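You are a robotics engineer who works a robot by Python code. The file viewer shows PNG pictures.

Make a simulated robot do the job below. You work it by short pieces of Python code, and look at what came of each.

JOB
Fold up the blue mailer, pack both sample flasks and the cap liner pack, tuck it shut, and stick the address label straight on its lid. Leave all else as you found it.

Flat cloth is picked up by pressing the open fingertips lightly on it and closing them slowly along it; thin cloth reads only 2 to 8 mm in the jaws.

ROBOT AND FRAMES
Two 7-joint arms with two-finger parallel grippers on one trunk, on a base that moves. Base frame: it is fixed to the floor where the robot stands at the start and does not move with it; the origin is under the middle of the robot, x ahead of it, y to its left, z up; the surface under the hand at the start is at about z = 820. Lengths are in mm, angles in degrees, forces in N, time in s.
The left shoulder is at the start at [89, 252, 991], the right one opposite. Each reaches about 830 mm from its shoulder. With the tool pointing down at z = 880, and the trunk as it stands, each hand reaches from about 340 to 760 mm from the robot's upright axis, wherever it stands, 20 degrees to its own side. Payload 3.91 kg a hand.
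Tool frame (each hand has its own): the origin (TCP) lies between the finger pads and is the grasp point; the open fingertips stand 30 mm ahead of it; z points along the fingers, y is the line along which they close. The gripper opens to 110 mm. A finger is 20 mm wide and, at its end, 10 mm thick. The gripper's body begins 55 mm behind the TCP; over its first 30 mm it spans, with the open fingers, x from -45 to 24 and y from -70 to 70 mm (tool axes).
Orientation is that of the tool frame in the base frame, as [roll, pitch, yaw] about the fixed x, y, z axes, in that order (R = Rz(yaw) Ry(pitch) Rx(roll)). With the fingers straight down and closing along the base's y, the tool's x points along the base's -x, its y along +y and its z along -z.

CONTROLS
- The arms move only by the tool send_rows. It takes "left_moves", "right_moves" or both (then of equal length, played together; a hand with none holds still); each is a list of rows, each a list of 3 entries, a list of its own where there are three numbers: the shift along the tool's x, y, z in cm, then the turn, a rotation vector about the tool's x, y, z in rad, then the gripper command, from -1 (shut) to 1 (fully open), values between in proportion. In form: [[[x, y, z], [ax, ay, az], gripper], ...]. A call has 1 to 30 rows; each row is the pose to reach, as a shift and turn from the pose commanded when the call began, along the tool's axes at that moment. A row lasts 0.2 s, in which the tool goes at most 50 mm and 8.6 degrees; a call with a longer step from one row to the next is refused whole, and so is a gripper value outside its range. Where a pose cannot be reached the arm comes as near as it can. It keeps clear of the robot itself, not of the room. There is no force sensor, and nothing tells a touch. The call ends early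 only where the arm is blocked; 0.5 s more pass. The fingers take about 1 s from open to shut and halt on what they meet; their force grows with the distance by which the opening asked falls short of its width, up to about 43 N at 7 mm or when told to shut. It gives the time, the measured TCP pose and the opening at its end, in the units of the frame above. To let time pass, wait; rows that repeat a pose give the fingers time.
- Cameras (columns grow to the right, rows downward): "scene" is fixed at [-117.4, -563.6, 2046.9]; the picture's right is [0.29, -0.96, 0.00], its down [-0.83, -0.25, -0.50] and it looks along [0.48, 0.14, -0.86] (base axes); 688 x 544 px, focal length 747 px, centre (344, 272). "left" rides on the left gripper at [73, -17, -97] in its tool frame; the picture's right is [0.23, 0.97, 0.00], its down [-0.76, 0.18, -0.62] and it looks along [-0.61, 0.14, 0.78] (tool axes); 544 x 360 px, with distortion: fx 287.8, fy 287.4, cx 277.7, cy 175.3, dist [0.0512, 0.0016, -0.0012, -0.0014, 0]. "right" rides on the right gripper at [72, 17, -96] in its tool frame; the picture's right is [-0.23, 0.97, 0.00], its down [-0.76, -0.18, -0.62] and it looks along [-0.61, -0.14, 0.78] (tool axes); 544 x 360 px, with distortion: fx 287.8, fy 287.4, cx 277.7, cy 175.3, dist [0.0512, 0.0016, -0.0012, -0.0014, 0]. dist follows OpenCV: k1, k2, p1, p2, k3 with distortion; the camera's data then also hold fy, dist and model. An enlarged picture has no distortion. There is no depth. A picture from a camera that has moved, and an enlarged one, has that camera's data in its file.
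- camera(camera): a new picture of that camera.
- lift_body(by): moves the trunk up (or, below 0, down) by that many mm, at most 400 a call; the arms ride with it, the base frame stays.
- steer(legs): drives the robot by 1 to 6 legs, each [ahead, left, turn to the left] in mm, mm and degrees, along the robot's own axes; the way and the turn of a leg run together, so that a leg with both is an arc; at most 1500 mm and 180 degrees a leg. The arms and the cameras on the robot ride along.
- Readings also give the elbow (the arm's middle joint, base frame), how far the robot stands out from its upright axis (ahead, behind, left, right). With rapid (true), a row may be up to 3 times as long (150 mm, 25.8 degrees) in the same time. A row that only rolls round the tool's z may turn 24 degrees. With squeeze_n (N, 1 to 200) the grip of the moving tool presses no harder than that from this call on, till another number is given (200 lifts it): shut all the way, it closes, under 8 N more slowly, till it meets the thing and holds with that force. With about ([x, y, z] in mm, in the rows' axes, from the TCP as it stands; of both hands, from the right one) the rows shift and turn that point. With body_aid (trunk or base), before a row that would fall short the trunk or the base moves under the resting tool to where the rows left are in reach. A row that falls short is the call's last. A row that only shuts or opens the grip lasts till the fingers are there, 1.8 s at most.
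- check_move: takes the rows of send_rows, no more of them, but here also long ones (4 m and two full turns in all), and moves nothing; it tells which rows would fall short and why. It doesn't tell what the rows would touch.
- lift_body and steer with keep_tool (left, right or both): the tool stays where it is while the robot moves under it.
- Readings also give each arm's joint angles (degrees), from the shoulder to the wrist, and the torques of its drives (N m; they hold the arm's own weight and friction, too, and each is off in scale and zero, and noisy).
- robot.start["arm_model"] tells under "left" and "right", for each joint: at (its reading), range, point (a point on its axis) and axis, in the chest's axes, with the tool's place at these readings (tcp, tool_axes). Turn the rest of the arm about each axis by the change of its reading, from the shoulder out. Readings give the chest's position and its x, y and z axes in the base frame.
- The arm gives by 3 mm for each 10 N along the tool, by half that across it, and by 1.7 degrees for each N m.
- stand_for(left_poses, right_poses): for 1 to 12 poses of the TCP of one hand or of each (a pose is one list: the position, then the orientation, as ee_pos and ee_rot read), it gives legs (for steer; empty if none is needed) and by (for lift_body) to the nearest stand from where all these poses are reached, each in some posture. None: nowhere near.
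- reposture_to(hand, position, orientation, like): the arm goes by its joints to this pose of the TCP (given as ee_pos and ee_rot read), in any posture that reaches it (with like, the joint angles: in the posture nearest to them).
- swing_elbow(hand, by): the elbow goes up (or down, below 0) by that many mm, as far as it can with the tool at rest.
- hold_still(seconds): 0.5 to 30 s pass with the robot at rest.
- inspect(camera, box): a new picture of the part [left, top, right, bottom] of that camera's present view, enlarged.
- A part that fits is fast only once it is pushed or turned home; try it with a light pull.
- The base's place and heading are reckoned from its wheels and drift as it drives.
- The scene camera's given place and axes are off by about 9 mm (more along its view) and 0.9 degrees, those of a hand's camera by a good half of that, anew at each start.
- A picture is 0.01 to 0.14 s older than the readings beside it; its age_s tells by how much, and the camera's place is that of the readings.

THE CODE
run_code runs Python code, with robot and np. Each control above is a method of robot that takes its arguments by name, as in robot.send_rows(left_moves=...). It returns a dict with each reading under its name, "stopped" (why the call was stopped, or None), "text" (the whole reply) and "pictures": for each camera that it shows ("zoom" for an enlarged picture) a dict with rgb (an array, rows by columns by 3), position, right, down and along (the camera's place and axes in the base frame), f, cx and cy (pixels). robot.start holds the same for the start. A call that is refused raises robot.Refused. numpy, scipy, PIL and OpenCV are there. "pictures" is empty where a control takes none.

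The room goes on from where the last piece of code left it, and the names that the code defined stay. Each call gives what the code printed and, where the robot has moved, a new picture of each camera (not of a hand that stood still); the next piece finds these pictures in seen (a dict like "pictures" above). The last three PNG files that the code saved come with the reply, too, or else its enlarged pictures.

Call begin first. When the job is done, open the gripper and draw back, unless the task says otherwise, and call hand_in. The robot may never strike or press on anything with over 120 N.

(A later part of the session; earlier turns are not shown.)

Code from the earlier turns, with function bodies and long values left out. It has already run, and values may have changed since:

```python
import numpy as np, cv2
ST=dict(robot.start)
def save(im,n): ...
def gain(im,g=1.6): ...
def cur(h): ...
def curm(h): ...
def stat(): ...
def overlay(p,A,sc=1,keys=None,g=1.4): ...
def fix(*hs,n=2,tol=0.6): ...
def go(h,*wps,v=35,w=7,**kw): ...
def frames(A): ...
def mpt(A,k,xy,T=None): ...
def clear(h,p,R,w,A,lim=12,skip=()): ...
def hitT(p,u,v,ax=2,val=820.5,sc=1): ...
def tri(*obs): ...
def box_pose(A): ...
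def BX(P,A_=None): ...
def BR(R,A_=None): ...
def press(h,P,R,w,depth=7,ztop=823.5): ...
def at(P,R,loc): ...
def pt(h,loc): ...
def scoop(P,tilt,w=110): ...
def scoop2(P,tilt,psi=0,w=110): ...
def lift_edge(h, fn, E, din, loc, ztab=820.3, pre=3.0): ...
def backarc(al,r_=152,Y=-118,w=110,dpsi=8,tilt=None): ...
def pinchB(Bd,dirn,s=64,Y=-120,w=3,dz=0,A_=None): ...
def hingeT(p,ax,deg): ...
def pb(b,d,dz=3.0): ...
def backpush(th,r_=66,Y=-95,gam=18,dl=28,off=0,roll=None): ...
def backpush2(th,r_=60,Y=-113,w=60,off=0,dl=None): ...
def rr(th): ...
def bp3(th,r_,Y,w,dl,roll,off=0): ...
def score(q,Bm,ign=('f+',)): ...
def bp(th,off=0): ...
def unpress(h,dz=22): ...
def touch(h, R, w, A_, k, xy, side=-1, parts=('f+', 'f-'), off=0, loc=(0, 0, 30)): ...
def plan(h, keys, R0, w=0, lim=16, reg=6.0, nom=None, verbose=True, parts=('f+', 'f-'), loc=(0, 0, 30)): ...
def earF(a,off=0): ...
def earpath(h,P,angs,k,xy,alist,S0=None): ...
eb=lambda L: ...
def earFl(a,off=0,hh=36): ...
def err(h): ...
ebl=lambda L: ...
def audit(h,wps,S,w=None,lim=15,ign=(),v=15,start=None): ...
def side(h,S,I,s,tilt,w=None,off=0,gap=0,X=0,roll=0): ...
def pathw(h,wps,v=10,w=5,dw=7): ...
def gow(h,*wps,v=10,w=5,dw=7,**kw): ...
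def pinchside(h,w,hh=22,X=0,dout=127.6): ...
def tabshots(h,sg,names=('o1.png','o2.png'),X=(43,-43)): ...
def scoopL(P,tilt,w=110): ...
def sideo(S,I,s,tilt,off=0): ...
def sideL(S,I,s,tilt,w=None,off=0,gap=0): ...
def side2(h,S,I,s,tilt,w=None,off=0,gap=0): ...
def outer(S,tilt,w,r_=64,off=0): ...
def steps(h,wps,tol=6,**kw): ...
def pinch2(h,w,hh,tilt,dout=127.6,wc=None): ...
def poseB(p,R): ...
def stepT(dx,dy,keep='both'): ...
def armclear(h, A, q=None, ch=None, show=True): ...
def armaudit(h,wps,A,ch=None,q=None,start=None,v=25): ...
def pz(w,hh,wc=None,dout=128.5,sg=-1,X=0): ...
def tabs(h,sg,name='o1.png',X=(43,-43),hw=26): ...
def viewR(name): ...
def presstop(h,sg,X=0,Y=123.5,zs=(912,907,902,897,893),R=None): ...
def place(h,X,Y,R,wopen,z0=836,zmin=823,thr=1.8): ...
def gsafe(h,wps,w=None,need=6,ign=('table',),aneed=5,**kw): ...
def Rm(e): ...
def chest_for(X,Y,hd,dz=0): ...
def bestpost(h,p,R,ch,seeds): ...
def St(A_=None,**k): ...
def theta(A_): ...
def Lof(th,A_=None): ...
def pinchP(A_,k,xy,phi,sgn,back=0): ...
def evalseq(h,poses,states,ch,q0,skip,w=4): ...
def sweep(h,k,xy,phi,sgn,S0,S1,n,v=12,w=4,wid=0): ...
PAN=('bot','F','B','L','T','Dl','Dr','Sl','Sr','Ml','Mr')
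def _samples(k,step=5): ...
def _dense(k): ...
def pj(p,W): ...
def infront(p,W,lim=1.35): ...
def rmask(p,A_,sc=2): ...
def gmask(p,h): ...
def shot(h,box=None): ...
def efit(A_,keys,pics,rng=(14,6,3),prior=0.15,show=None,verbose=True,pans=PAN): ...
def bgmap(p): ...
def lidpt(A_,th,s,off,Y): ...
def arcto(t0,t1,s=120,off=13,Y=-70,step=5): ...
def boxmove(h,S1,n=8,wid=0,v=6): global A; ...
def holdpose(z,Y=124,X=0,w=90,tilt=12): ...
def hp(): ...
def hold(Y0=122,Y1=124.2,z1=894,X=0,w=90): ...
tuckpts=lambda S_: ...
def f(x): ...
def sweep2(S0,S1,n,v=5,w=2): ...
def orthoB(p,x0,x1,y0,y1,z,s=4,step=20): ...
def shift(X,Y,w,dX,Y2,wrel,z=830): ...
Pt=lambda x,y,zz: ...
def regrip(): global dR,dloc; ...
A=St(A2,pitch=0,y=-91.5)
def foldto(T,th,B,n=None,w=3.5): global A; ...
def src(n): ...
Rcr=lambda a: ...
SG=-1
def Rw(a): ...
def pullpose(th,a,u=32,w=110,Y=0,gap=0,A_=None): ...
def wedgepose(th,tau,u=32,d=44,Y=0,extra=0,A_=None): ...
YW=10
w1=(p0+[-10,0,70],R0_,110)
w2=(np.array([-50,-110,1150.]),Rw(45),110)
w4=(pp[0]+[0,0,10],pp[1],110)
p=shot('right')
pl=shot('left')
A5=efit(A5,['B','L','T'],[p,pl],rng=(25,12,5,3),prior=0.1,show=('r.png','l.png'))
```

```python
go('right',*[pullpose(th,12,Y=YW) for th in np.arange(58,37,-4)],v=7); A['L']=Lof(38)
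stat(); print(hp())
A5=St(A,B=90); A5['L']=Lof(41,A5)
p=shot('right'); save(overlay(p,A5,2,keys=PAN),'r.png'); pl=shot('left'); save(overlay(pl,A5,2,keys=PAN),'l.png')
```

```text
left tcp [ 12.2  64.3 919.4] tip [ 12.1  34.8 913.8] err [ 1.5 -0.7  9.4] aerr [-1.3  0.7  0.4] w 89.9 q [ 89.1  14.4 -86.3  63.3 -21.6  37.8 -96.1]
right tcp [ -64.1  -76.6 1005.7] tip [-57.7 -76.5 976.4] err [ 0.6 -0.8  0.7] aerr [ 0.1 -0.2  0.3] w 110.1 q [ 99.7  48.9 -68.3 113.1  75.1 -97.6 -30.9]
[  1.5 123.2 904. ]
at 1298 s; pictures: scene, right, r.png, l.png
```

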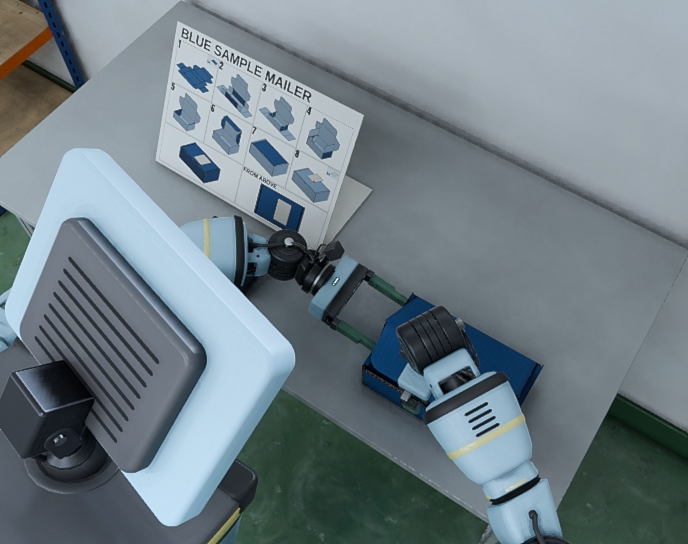

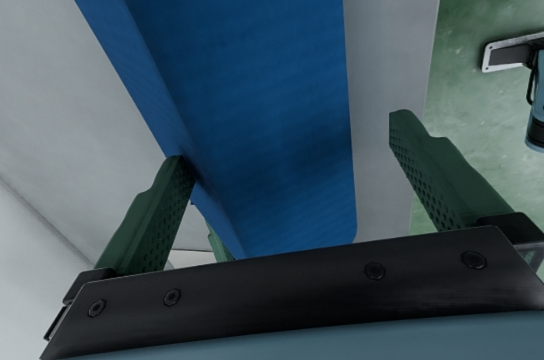

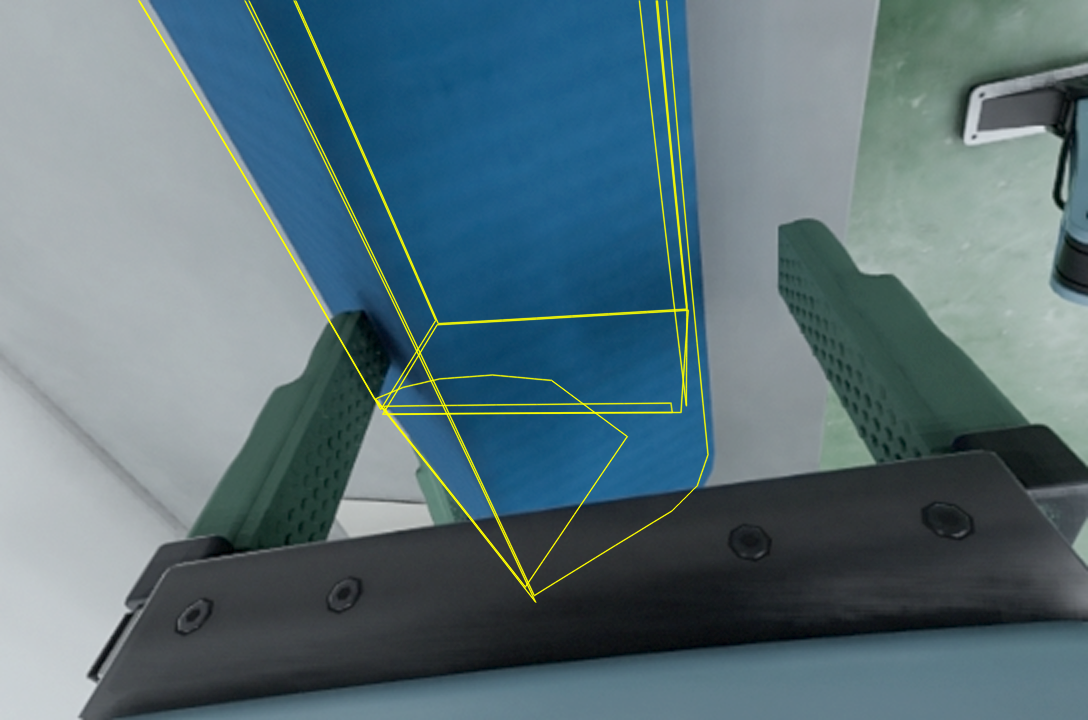

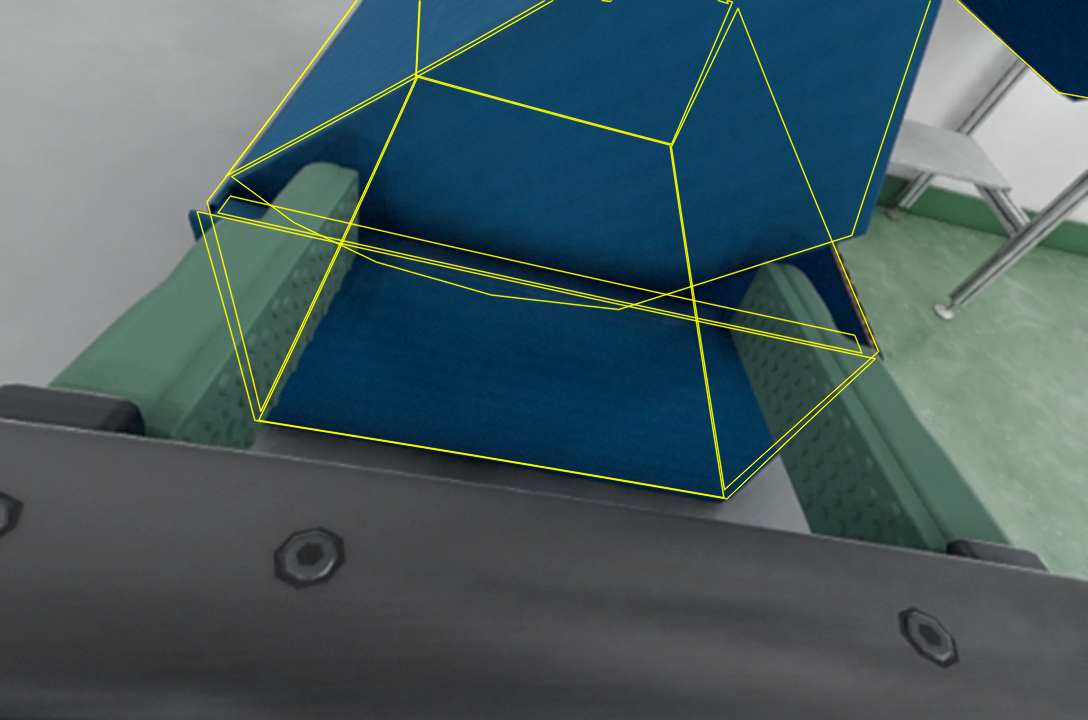

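```python
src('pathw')
A['B']=86.0; A['L']=Lof(38)
wp0,a,_=wedgepose(38,80,Y=YW,extra=12); print(a,wp0[2])
gow('right',wp0,v=6,dw=7); fix('right'); stat()
wp1,a,_=wedgepose(38,88,Y=YW); wp2,a,S_=wedgepose(38,96,Y=YW); print(a,wp1[2],wp2[2])
gow('right',wp1,wp2,v=4,w=3,dw=4); stat(); print(hp())
A5=S_
p=shot('right'); save(overlay(p,A5,2,keys=PAN),'r.png'); pl=shot('left'); save(overlay(pl,A5,2,keys=PAN),'l.png')
```

```text
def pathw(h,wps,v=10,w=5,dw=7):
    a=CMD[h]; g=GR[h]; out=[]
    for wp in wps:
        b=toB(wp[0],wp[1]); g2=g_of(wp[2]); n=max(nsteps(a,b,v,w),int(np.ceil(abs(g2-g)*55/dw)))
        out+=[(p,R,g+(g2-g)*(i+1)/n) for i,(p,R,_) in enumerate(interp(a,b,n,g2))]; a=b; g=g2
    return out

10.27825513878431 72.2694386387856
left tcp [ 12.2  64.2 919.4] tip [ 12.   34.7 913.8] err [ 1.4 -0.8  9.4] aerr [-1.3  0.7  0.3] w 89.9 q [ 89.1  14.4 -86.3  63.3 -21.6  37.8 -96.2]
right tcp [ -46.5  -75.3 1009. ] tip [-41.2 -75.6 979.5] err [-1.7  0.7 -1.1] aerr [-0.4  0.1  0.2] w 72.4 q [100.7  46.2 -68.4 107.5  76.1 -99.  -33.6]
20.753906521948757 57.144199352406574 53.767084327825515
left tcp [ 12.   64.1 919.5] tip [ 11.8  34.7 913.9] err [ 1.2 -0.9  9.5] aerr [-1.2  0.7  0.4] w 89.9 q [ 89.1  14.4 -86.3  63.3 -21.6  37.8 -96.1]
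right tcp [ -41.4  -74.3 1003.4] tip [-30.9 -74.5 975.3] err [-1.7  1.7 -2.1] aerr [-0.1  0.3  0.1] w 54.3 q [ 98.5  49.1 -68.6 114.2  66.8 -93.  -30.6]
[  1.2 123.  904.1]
at 1303 s; pictures: scene, right, r.png, l.png
```

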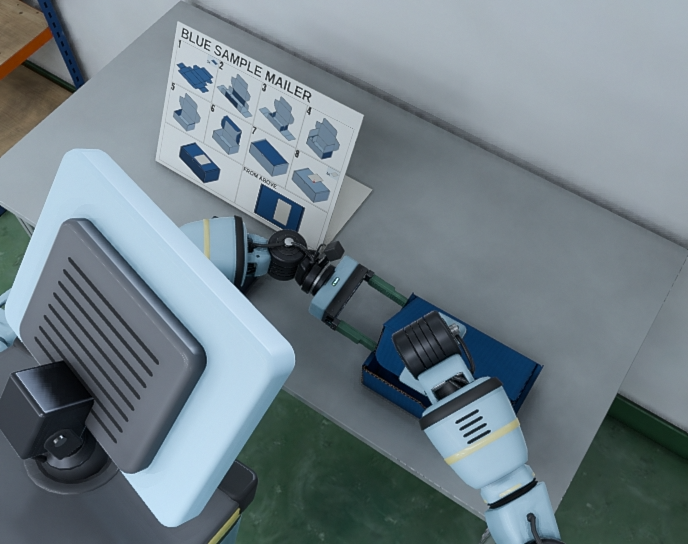

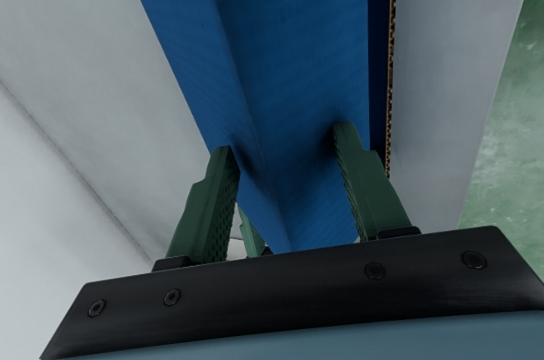

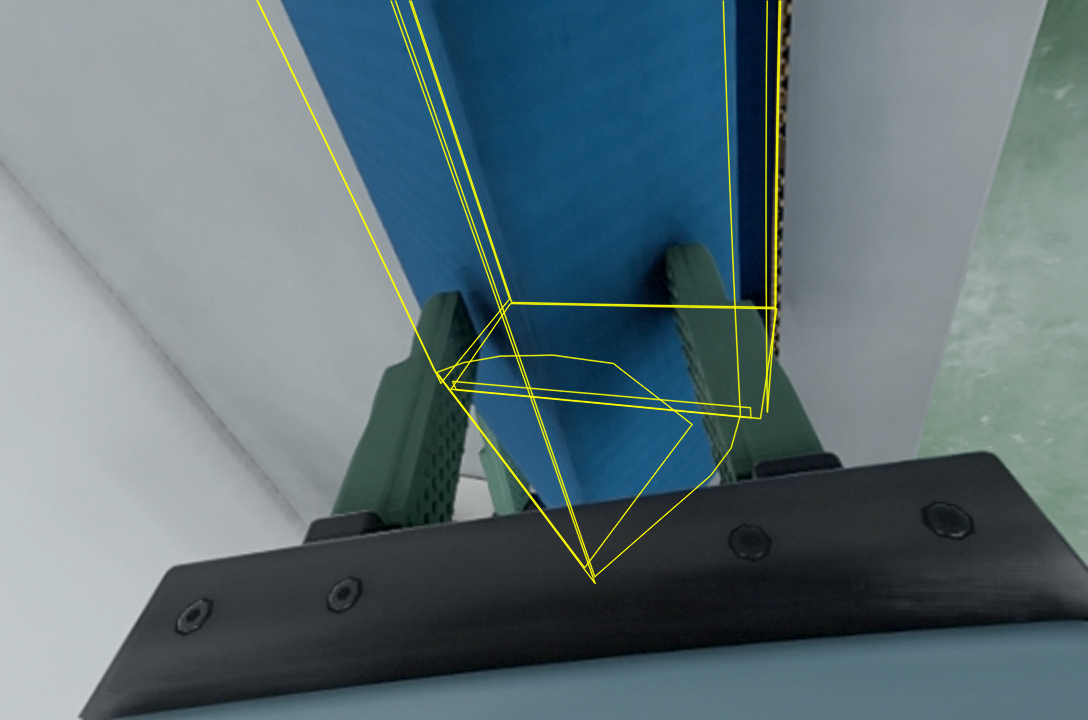

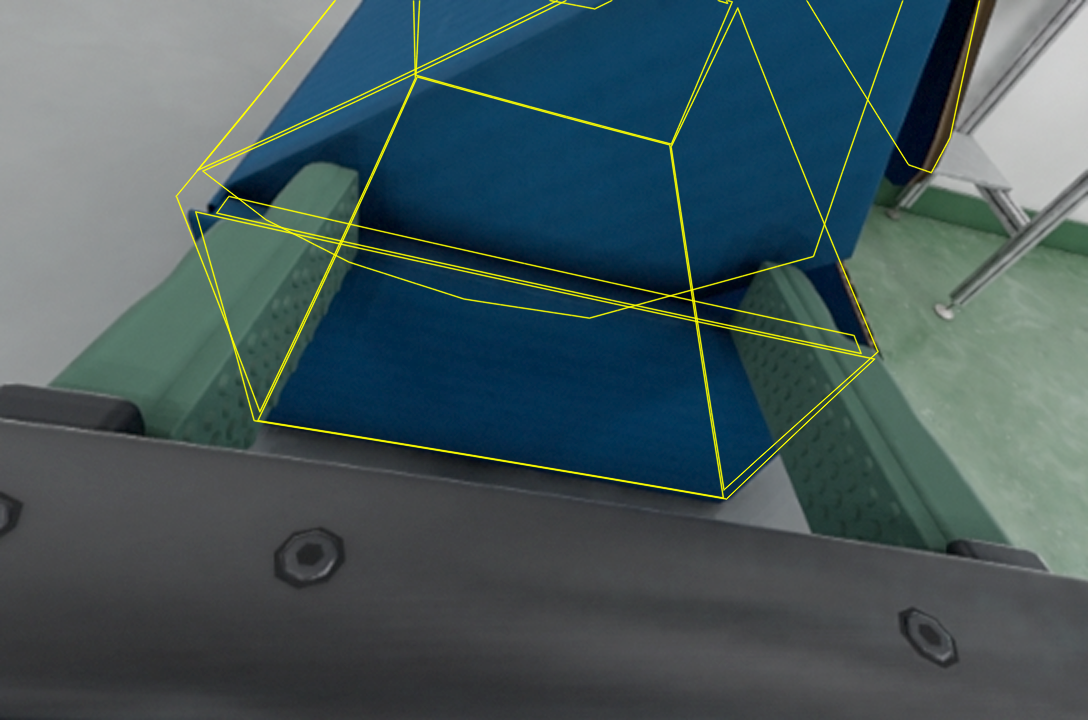

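```python
A5=St(A,B=91,T=99); A5['L']=Lof(38.5,A5)
A5=efit(A5,['B','L','T'],[pl],rng=(14,6,3),prior=0.1,show=('l.png',))
def inbox(P,A_=None):
    o,Rb=box_pose(A_ or A); return ((np.array(P)-o)@Rb).round(1)
def wrep(S_):
    print('tuck tip',inbox(mpt(S_,'T',(401,0,-1.5))[0]),'apex',inbox(mpt(S_,'L',(325,0,0))[0]),'wall top in',inbox(mpt(S_,'F',(-164.4,0,1.5))[0]))
    w=ST['right_grip_width']; T=frames(S_)
    for nm,k,sg in(('far','L',SG),('near','T',-SG)):
        P=pt('right',(0,sg*w/2,30)); print(nm,inbox(P),'on',k,((P-T[k][:3,3])@T[k][:3,:3]).round(1))
wrep(A5); save(overlay(p,A5,2,keys=PAN),'r.png')
```

```text
{'B': 91.9, 'L': 50.1, 'T': 105.7} theta 38.0 n {'F': 1, 'B': 5, 'L': 12, 'T': 6, 'Dl': 3, 'Sl': 11} med 0.43 p90 1.83
tuck tip [-77.9  -0.  934.8] apex [ -46.9    0.  1004.8] wall top in [-83.8  -0.  905.3]
far [-15.   11.7 984.8] on L [287.6  11.7  -3.9]
near [-65.8  11.6 965.8] on T [367.8  11.6  -2.1]
at 1303 s; pictures: l.png, r.png
```

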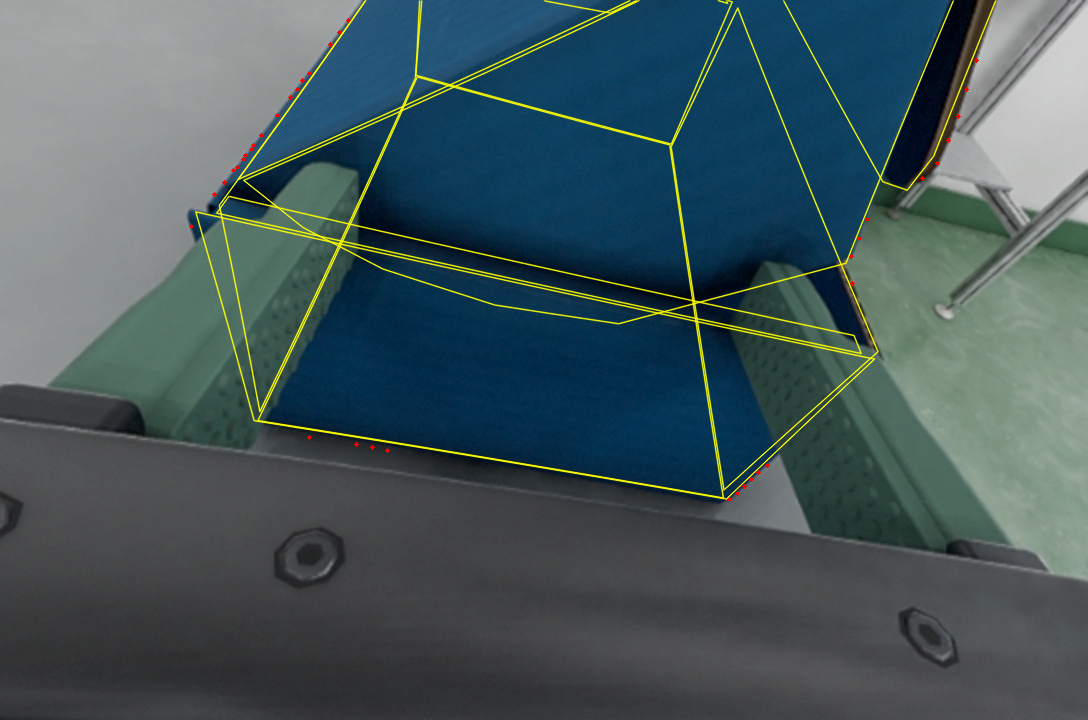

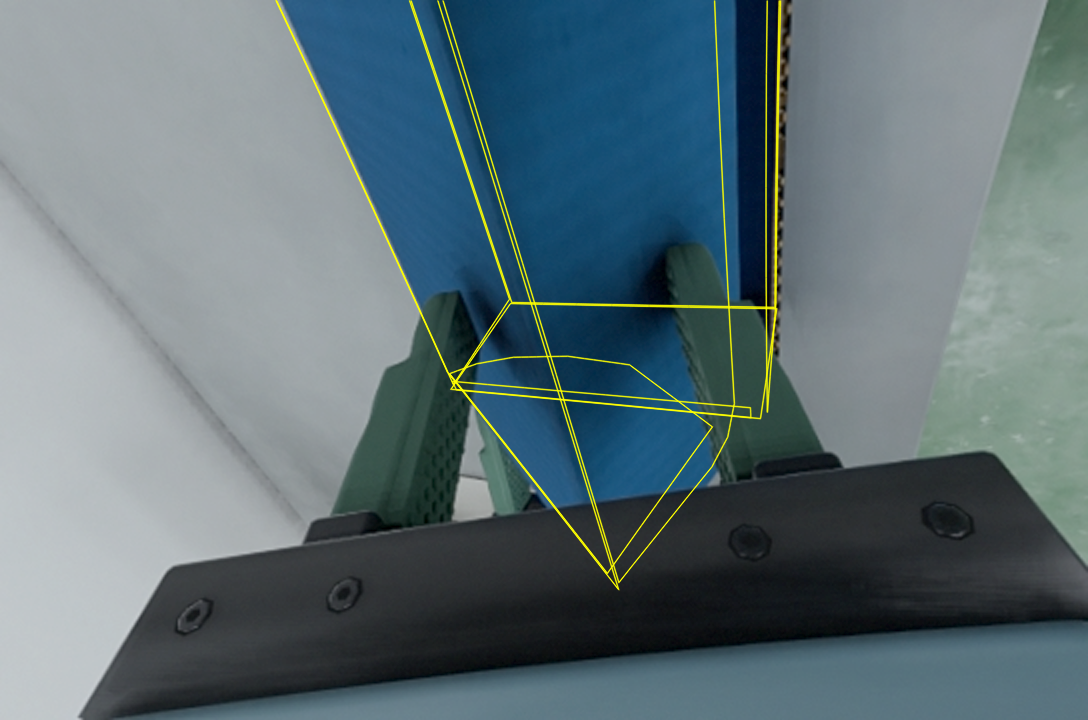

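```python
A['B']=91.0; A['L']=Lof(38.5)
U,D=36,43
for tau in (100,103,106,111):
    wp,a,S_=wedgepose(38.5,tau,U,D,Y=YW); print(tau,wp[0].round(1),round(a,1),round(wp[2],1),inbox(mpt(S_,'T',(401,0,-1.5))[0]))
print(cur('right')[0],curm('right')[0])
wp,a,S_=wedgepose(37.5,111,U,D,Y=YW)
gow('right',wp,v=3,w=3,dw=7); stat()
go('right',*[wedgepose(th,111,U,D,Y=YW)[0] for th in (35,33,31)],v=4,w=3); stat(); print(hp())
p=shot('right'); pl=shot('left')
A5=efit(wedgepose(31,110,U,D)[2],['B','L','T'],[pl],rng=(14,6,3),prior=0.15,show=('l.png',)); wrep(A5); save(overlay(p,A5,2,keys=PAN),'r.png')
```

```text
100 [ -42.1  -76.  1005.6] 18.5 53.3 [-83.1  -0.  939.7]
103 [ -42.   -76.  1004.7] 20.4 51.8 [-79.6   0.  937.8]
106 [ -41.9  -76.  1003.8] 22.3 50.3 [-76.   0. 936.]
111 [ -41.7  -76.  1002.4] 25.4 47.7 [-69.8  -0.  933.6]
[ -39.7  -76.  1005.5] [ -41.4  -74.3 1003.4]
left tcp [ 12.   64.1 919.4] tip [ 11.9  34.7 913.8] err [ 1.2 -0.9  9.4] aerr [-1.3  0.7  0.5] w 89.9 q [ 89.1  14.4 -86.3  63.3 -21.6  37.8 -96.1]
right tcp [-44.7 -73.3 999.2] tip [-31.4 -73.4 972.3] err [-1.3  2.7 -0.9] aerr [0.  0.1 0.3] w 47.5 q [ 97.6  51.6 -70.3 119.   61.1 -88.8 -27.8]
left tcp [ 11.9  64.2 919.5] tip [ 11.8  34.7 913.9] err [ 1.1 -0.8  9.5] aerr [-1.3  0.7  0.5] w 89.9 q [ 89.1  14.4 -86.3  63.3 -21.6  37.8 -96.1]
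right tcp [-54.6 -74.4 983.7] tip [-38.5 -74.5 958.4] err [-1.4  1.5 -0.7] aerr [-0.1  0.3  0.4] w 47.5 q [ 94.   54.5 -71.6 124.9  52.1 -85.  -23.8]
[  1.1 123.1 904.1]
{'B': 91.8, 'L': 54.7, 'T': 111.5} theta 33.5 n {'F': 1, 'B': 7, 'L': 15, 'T': 9, 'Dl': 1, 'Sl': 13} med 0.63 p90 2.31
tuck tip [-72.2   0.  920.2] apex [-54.2   0.  994.6] wall top in [-83.8  -0.  905.3]
far [-28.   11.7 971.2] on L [290.2  11.7   5. ]
near [-68.   11.4 945.6] on T [375.3  11.4  -2.6]
at 1306 s; pictures: scene, right, l.png, r.png
```

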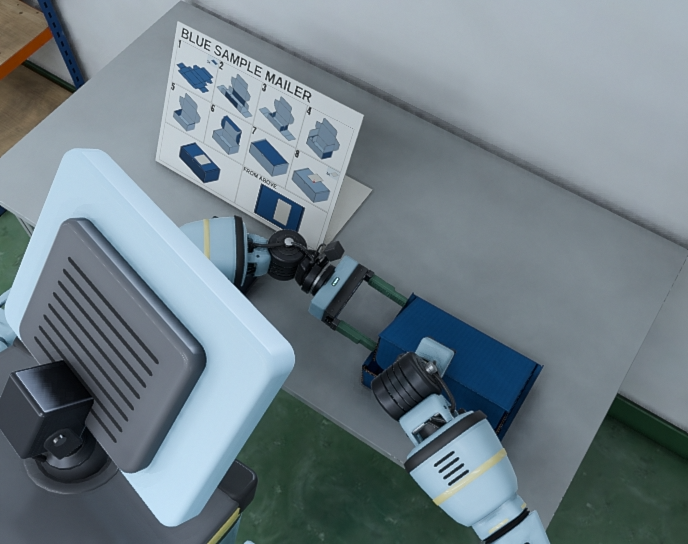

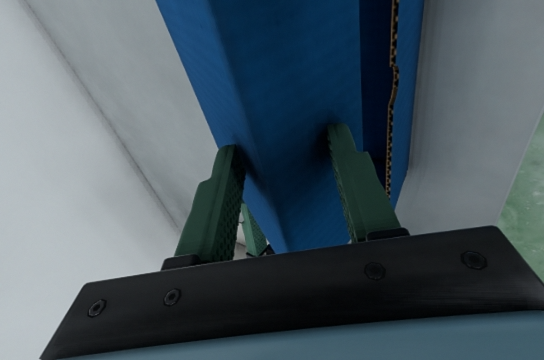

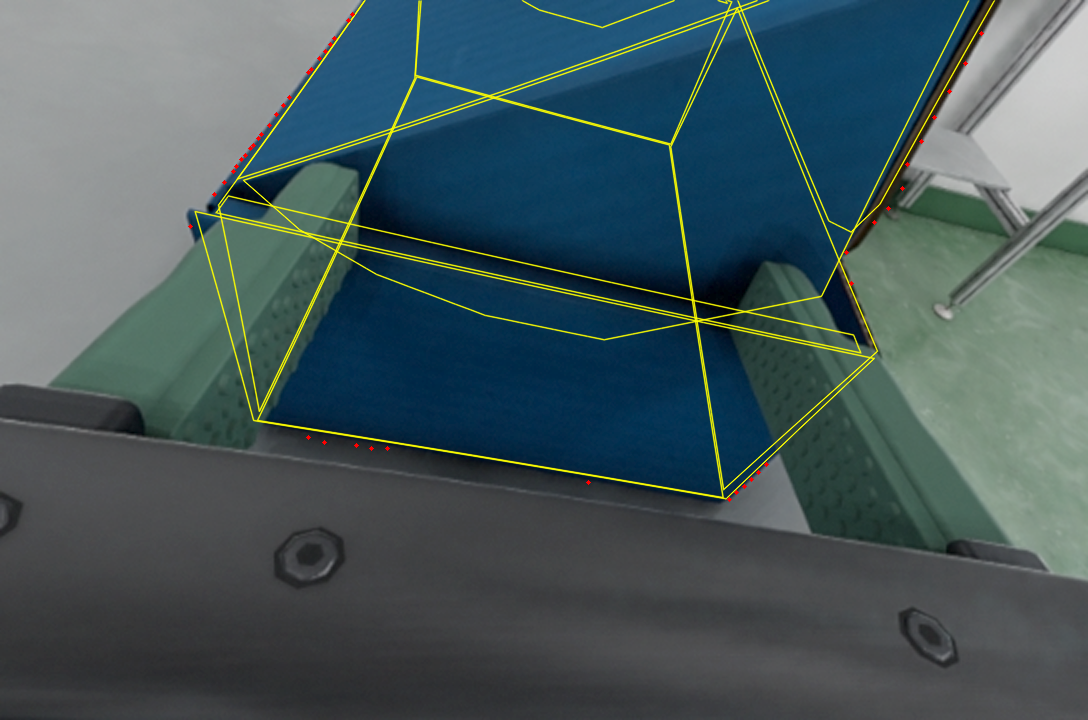

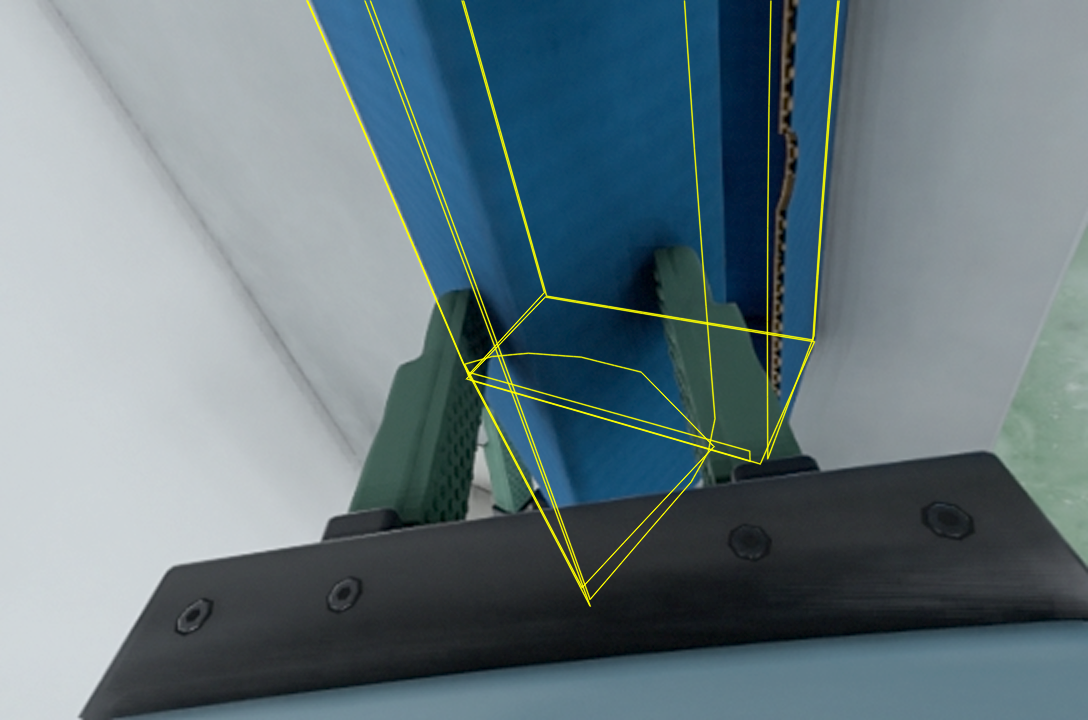

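```python
wps=[wedgepose(th,111,U,D,Y=YW)[0] for th in (29,27,25,23,21.5)]
S_=wedgepose(21.5,111,U,D)[2]; print(clear('right',*wps[-1],S_,20))
go('right',*wps,v=4,w=3); stat(); print(hp()); wrep(S_)
p=shot('right'); pl=shot('left'); save(overlay(p,S_,2,keys=PAN),'r.png'); save(overlay(pl,S_,2,keys=PAN),'l.png')
```

```text
{'f+:F': 10, 'f+:T': 0, 'f-:L': 0, 'f-:T': 16}
left tcp [ 11.9  64.1 919.5] tip [ 11.8  34.6 913.9] err [ 1.1 -0.9  9.5] aerr [-1.2  0.7  0.5] w 89.9 q [ 89.2  14.4 -86.3  63.4 -21.6  37.8 -96.1]
right tcp [-64.9 -75.1 958.9] tip [-44.8 -75.4 936.6] err [-0.7  0.7 -0.9] aerr [-0.2  0.3 -0.1] w 47.6 q [ 87.8  57.  -74.5 131.   35.3 -80.7 -17.2]
[  1.2 123.  904.1]
tuck tip [-71.4  -0.  888.5] apex [-68.5  -0.  965. ] wall top in [-83.8  -0.  905.3]
far [-36.7  10.6 952.6] on L [290.8  10.6  -0.1]
near [-72.   10.5 920.7] on T [368.9  10.5  -2.4]
at 1308 s; pictures: scene, right, r.png, l.png
```

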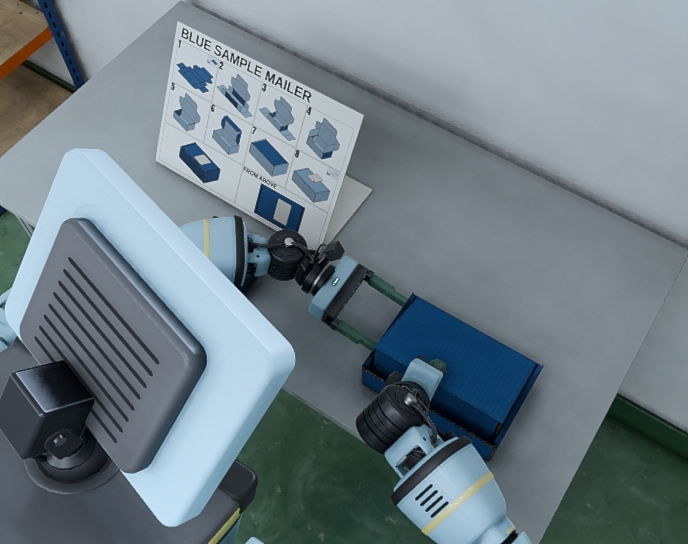

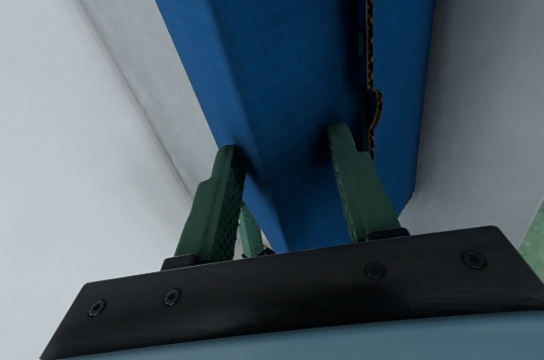

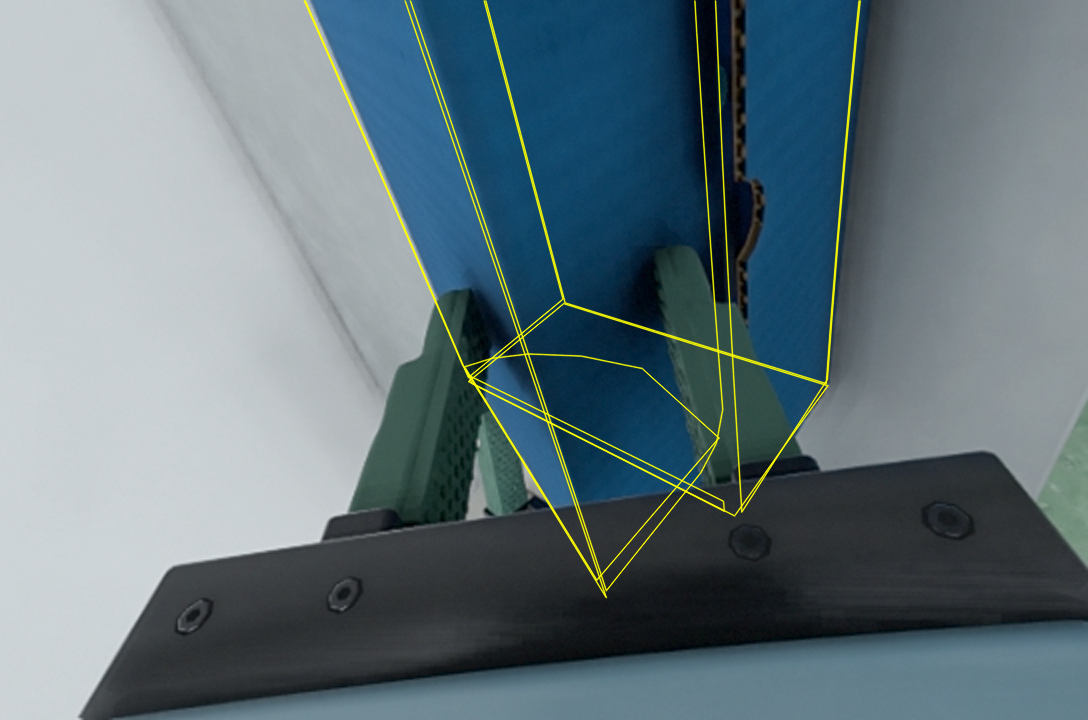

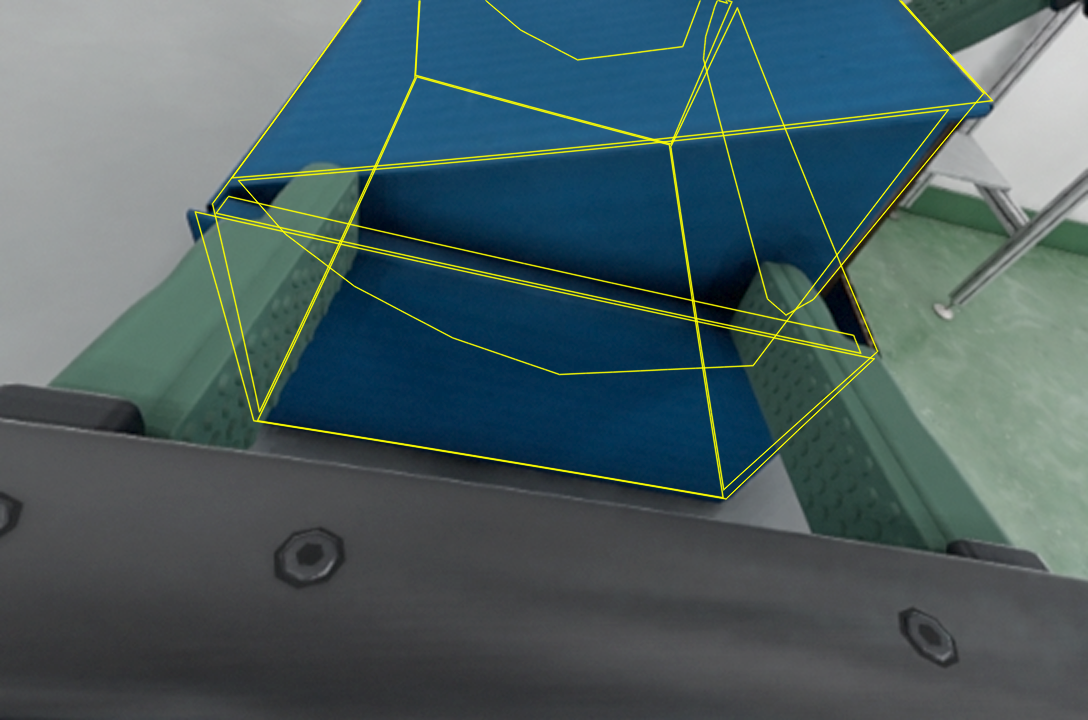

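```python
def lidpush(th,a,w,u=U,Y=YW,dz=0):
    S_=St(A,L=Lof(th)); R=Rw(a); P=mpt(S_,'L',(326.5-u,Y,-1.5))[0]+[0,0,dz]; return (at(P,R,(0,SG*w/2,30)),R,w)
gow('right',lidpush(21,33,52),lidpush(20,20,62),lidpush(19,10,85),v=5,w=3,dw=5); stat()
go('right',*[lidpush(th,8,85) for th in (17,15,13,11,9)],v=4,w=3); stat(); print(hp())
S_=St(A,L=Lof(9),T=92)
p=shot('right'); pl=shot('left'); save(overlay(p,S_,2,keys=PAN),'r.png'); save(overlay(pl,S_,2,keys=PAN),'l.png')
```

```text
left tcp [ 12.2  64.1 919.4] tip [ 12.1  34.6 913.8] err [ 1.4 -0.9  9.4] aerr [-1.3  0.7  0.5] w 89.9 q [ 89.1  14.4 -86.3  63.3 -21.6  37.8 -96.2]
right tcp [-75.6 -74.  970.9] tip [-70.3 -74.1 941.4] err [-0.2  1.7  0.1] aerr [-0.1 -0.1  0. ] w 84.5 q [ 96.9  49.7 -71.2 114.5  73.6 -94.9 -29.6]
left tcp [ 12.2  64.2 919.4] tip [ 12.1  34.7 913.9] err [ 1.4 -0.8  9.4] aerr [-1.4  0.6  0.6] w 89.9 q [ 89.1  14.4 -86.3  63.3 -21.6  37.8 -96.2]
right tcp [-81.4 -75.5 950.5] tip [-77.2 -75.6 920.8] err [-1.1  0.1 -0.8] aerr [-0.1  0.   0.2] w 84.5 q [ 94.9  49.8 -72.1 113.9  73.3 -94.1 -29.9]
[  1.5 123.  904.1]
at 1313 s; pictures: scene, right, r.png, l.png
```

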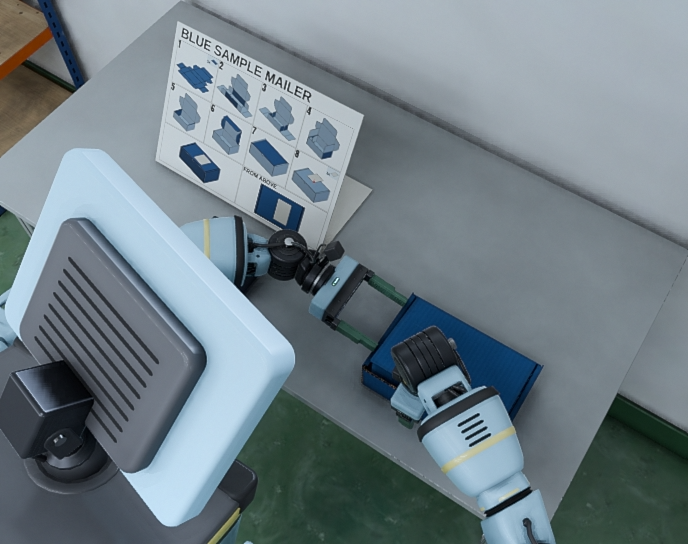

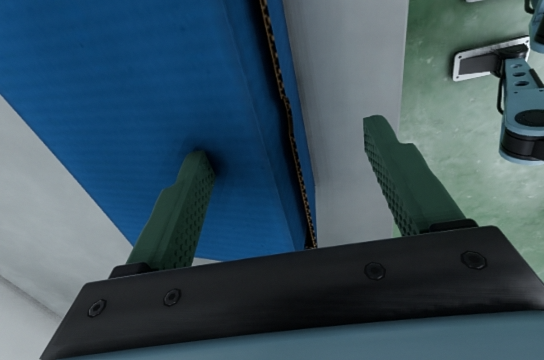

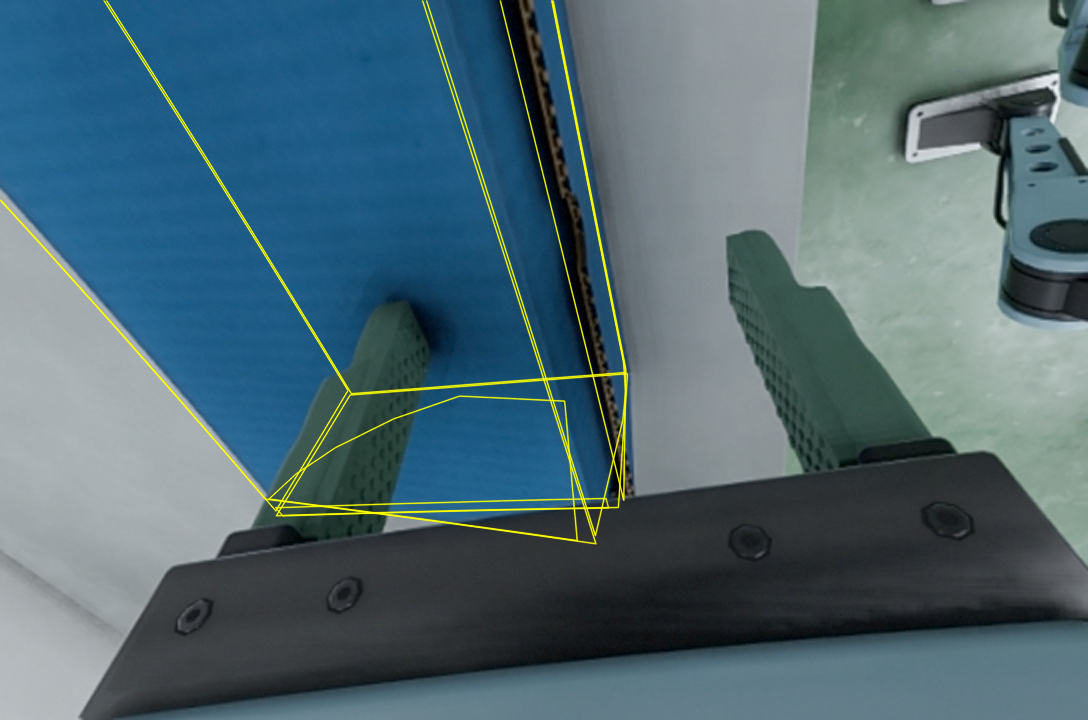

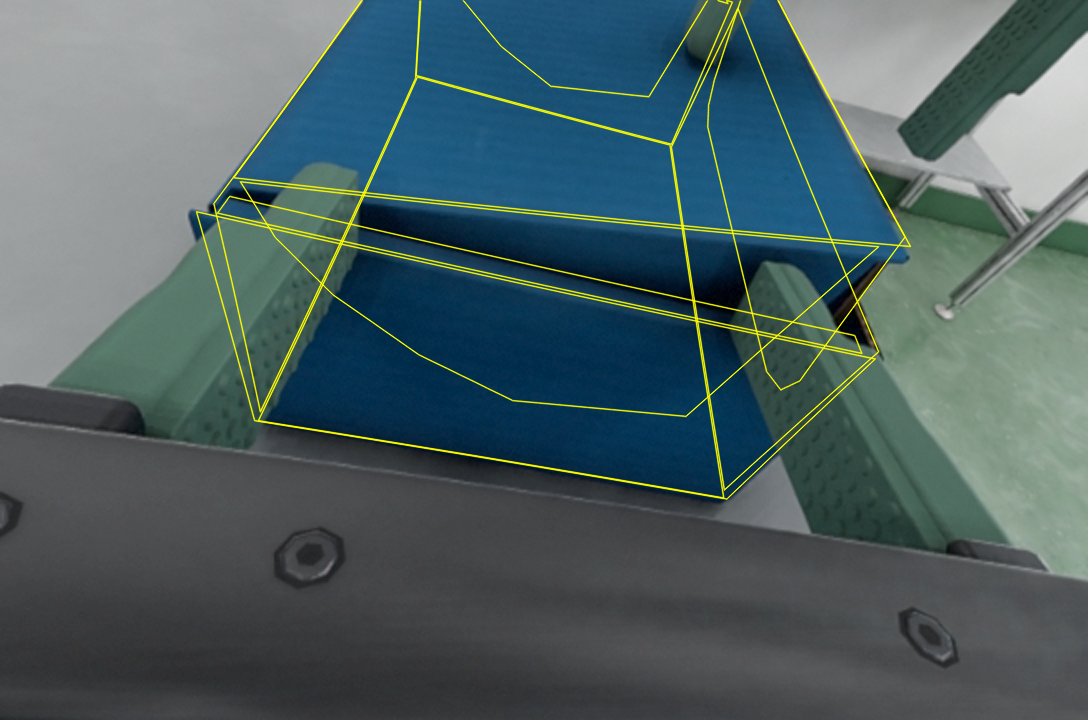

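```python
def far(): return inbox(pt('right',(0,SG*ST['right_grip_width']/2,30)))
for th in (6,4,2.5,1,0,-1):
    go('right',lidpush(th,8,85),v=2); print(th,far(),err('right').round(1),np.round(ST['right_joint torques'],1) if 'right_joint torques' in ST else '')
print([k for k in ST])
S_=St(A,L=Lof(0),T=90)
p=shot('right'); pl=shot('left'); save(overlay(p,S_,2,keys=PAN),'r.png'); save(gain(cv2.resize(pl['rgb'],None,fx=2,fy=2,interpolation=cv2.INTER_CUBIC),1.5),'l.png')
```

```text
6 [-44.5  11.4 921. ] [-0.   1.3 -0.1] [14.   1.   7.2  2.5  0.1  0.1  0. ]
4 [-46.7  11.3 916.6] [-1.6  1.2 -0. ] [14.4  3.   7.7  1.5 -0.2 -0.2 -0. ]
2.5 [-47.1  11.1 911.3] [-1.8  1.2 -2. ] [14.3  2.5  7.7  2.3 -0.   0.   0.1]
1 [-47.9  11.6 908.9] [-2.3  1.7 -1. ] [14.8  1.8  8.   1.4 -0.3  0.1  0. ]
0 [-46.8  11.9 907.3] [-1.2  1.9 -0.4] [14.7  1.6  8.2  1.7 -0.2  0.1 -0. ]
-1 [-47.4  12.3 905.4] [-1.7  2.4 -0.2] [14.7  1.6  8.   1.4 -0.4  0.1  0. ]
['stopped', 'text', 'time', 'left_ee_pos', 'left_ee_rot', 'left_grip_width', 'left_joint angles', 'left_joint torques', 'left_elbow', 'right_ee_pos', 'right_ee_rot', 'right_grip_width', 'right_joint angles', 'right_joint torques', 'right_elbow', 'trunk travel left (down, up)', 'robot x, y, heading', 'stands out', 'chest position', 'chest axes', 'pictures', 'arm_model', "right joints allow a turn about the tool's z of", 'left hand out of reach, approached as far as the arm can', "left joints allow a turn about the tool's z of", 'taken', 'right hand out of reach, approached as far as the arm can', 'stopped in row 5 (left hand)']
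at 1318 s; pictures: scene, right, r.png, l.png
```

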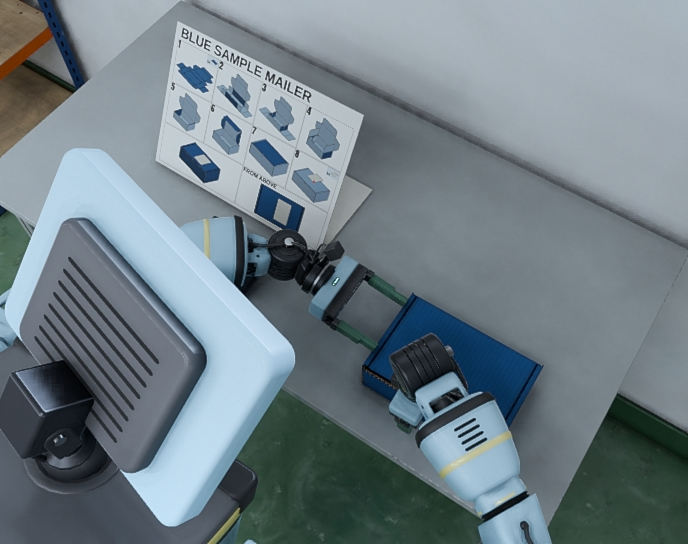

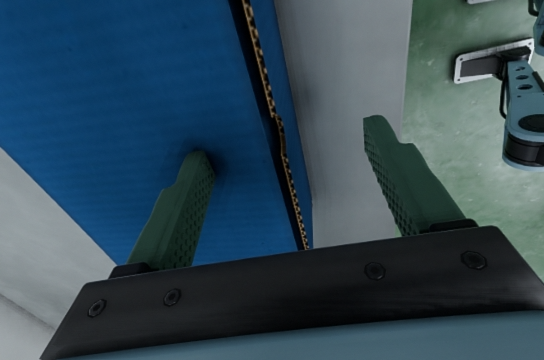

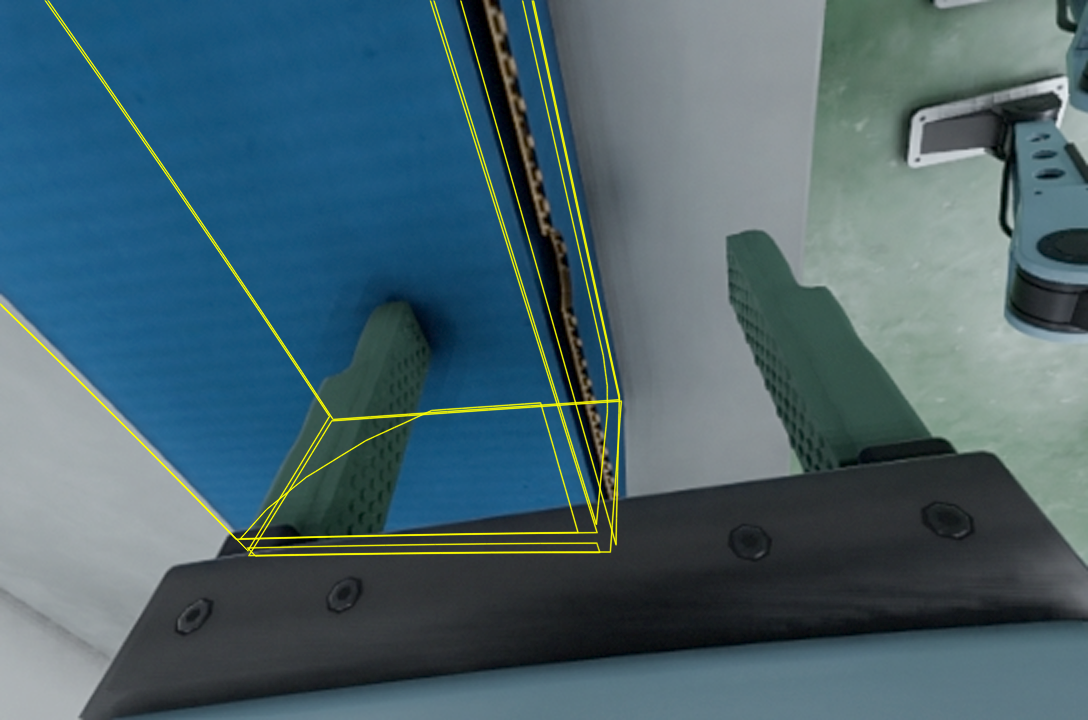

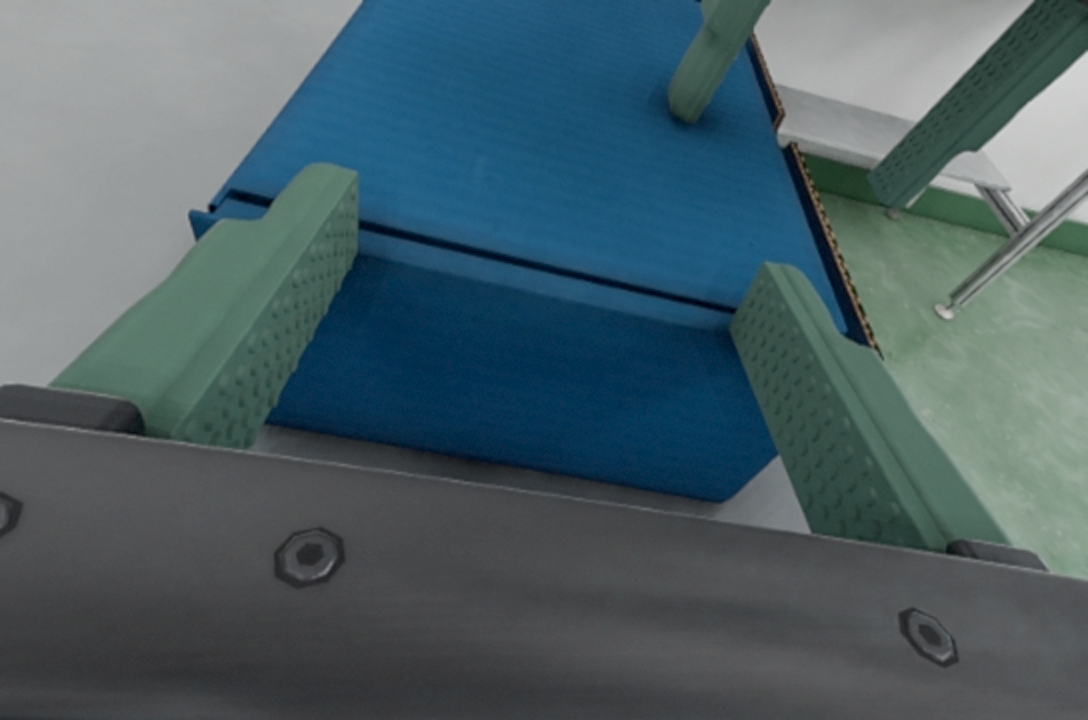

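```python
pl0=pl
go('right',lidpush(-1,8,85,dz=8),v=2); go('right',lidpush(-1,8,85,dz=25),v=6); robot.hold_still(seconds=2)
p=shot('right'); pl=shot('left'); save(overlay(p,S_,2,keys=PAN),'r.png'); save(gain(cv2.resize(pl['rgb'],None,fx=2,fy=2,interpolation=cv2.INTER_CUBIC),1.5),'l.png')
```

```text
at 1322 s; pictures: scene, right, r.png, l.png
```

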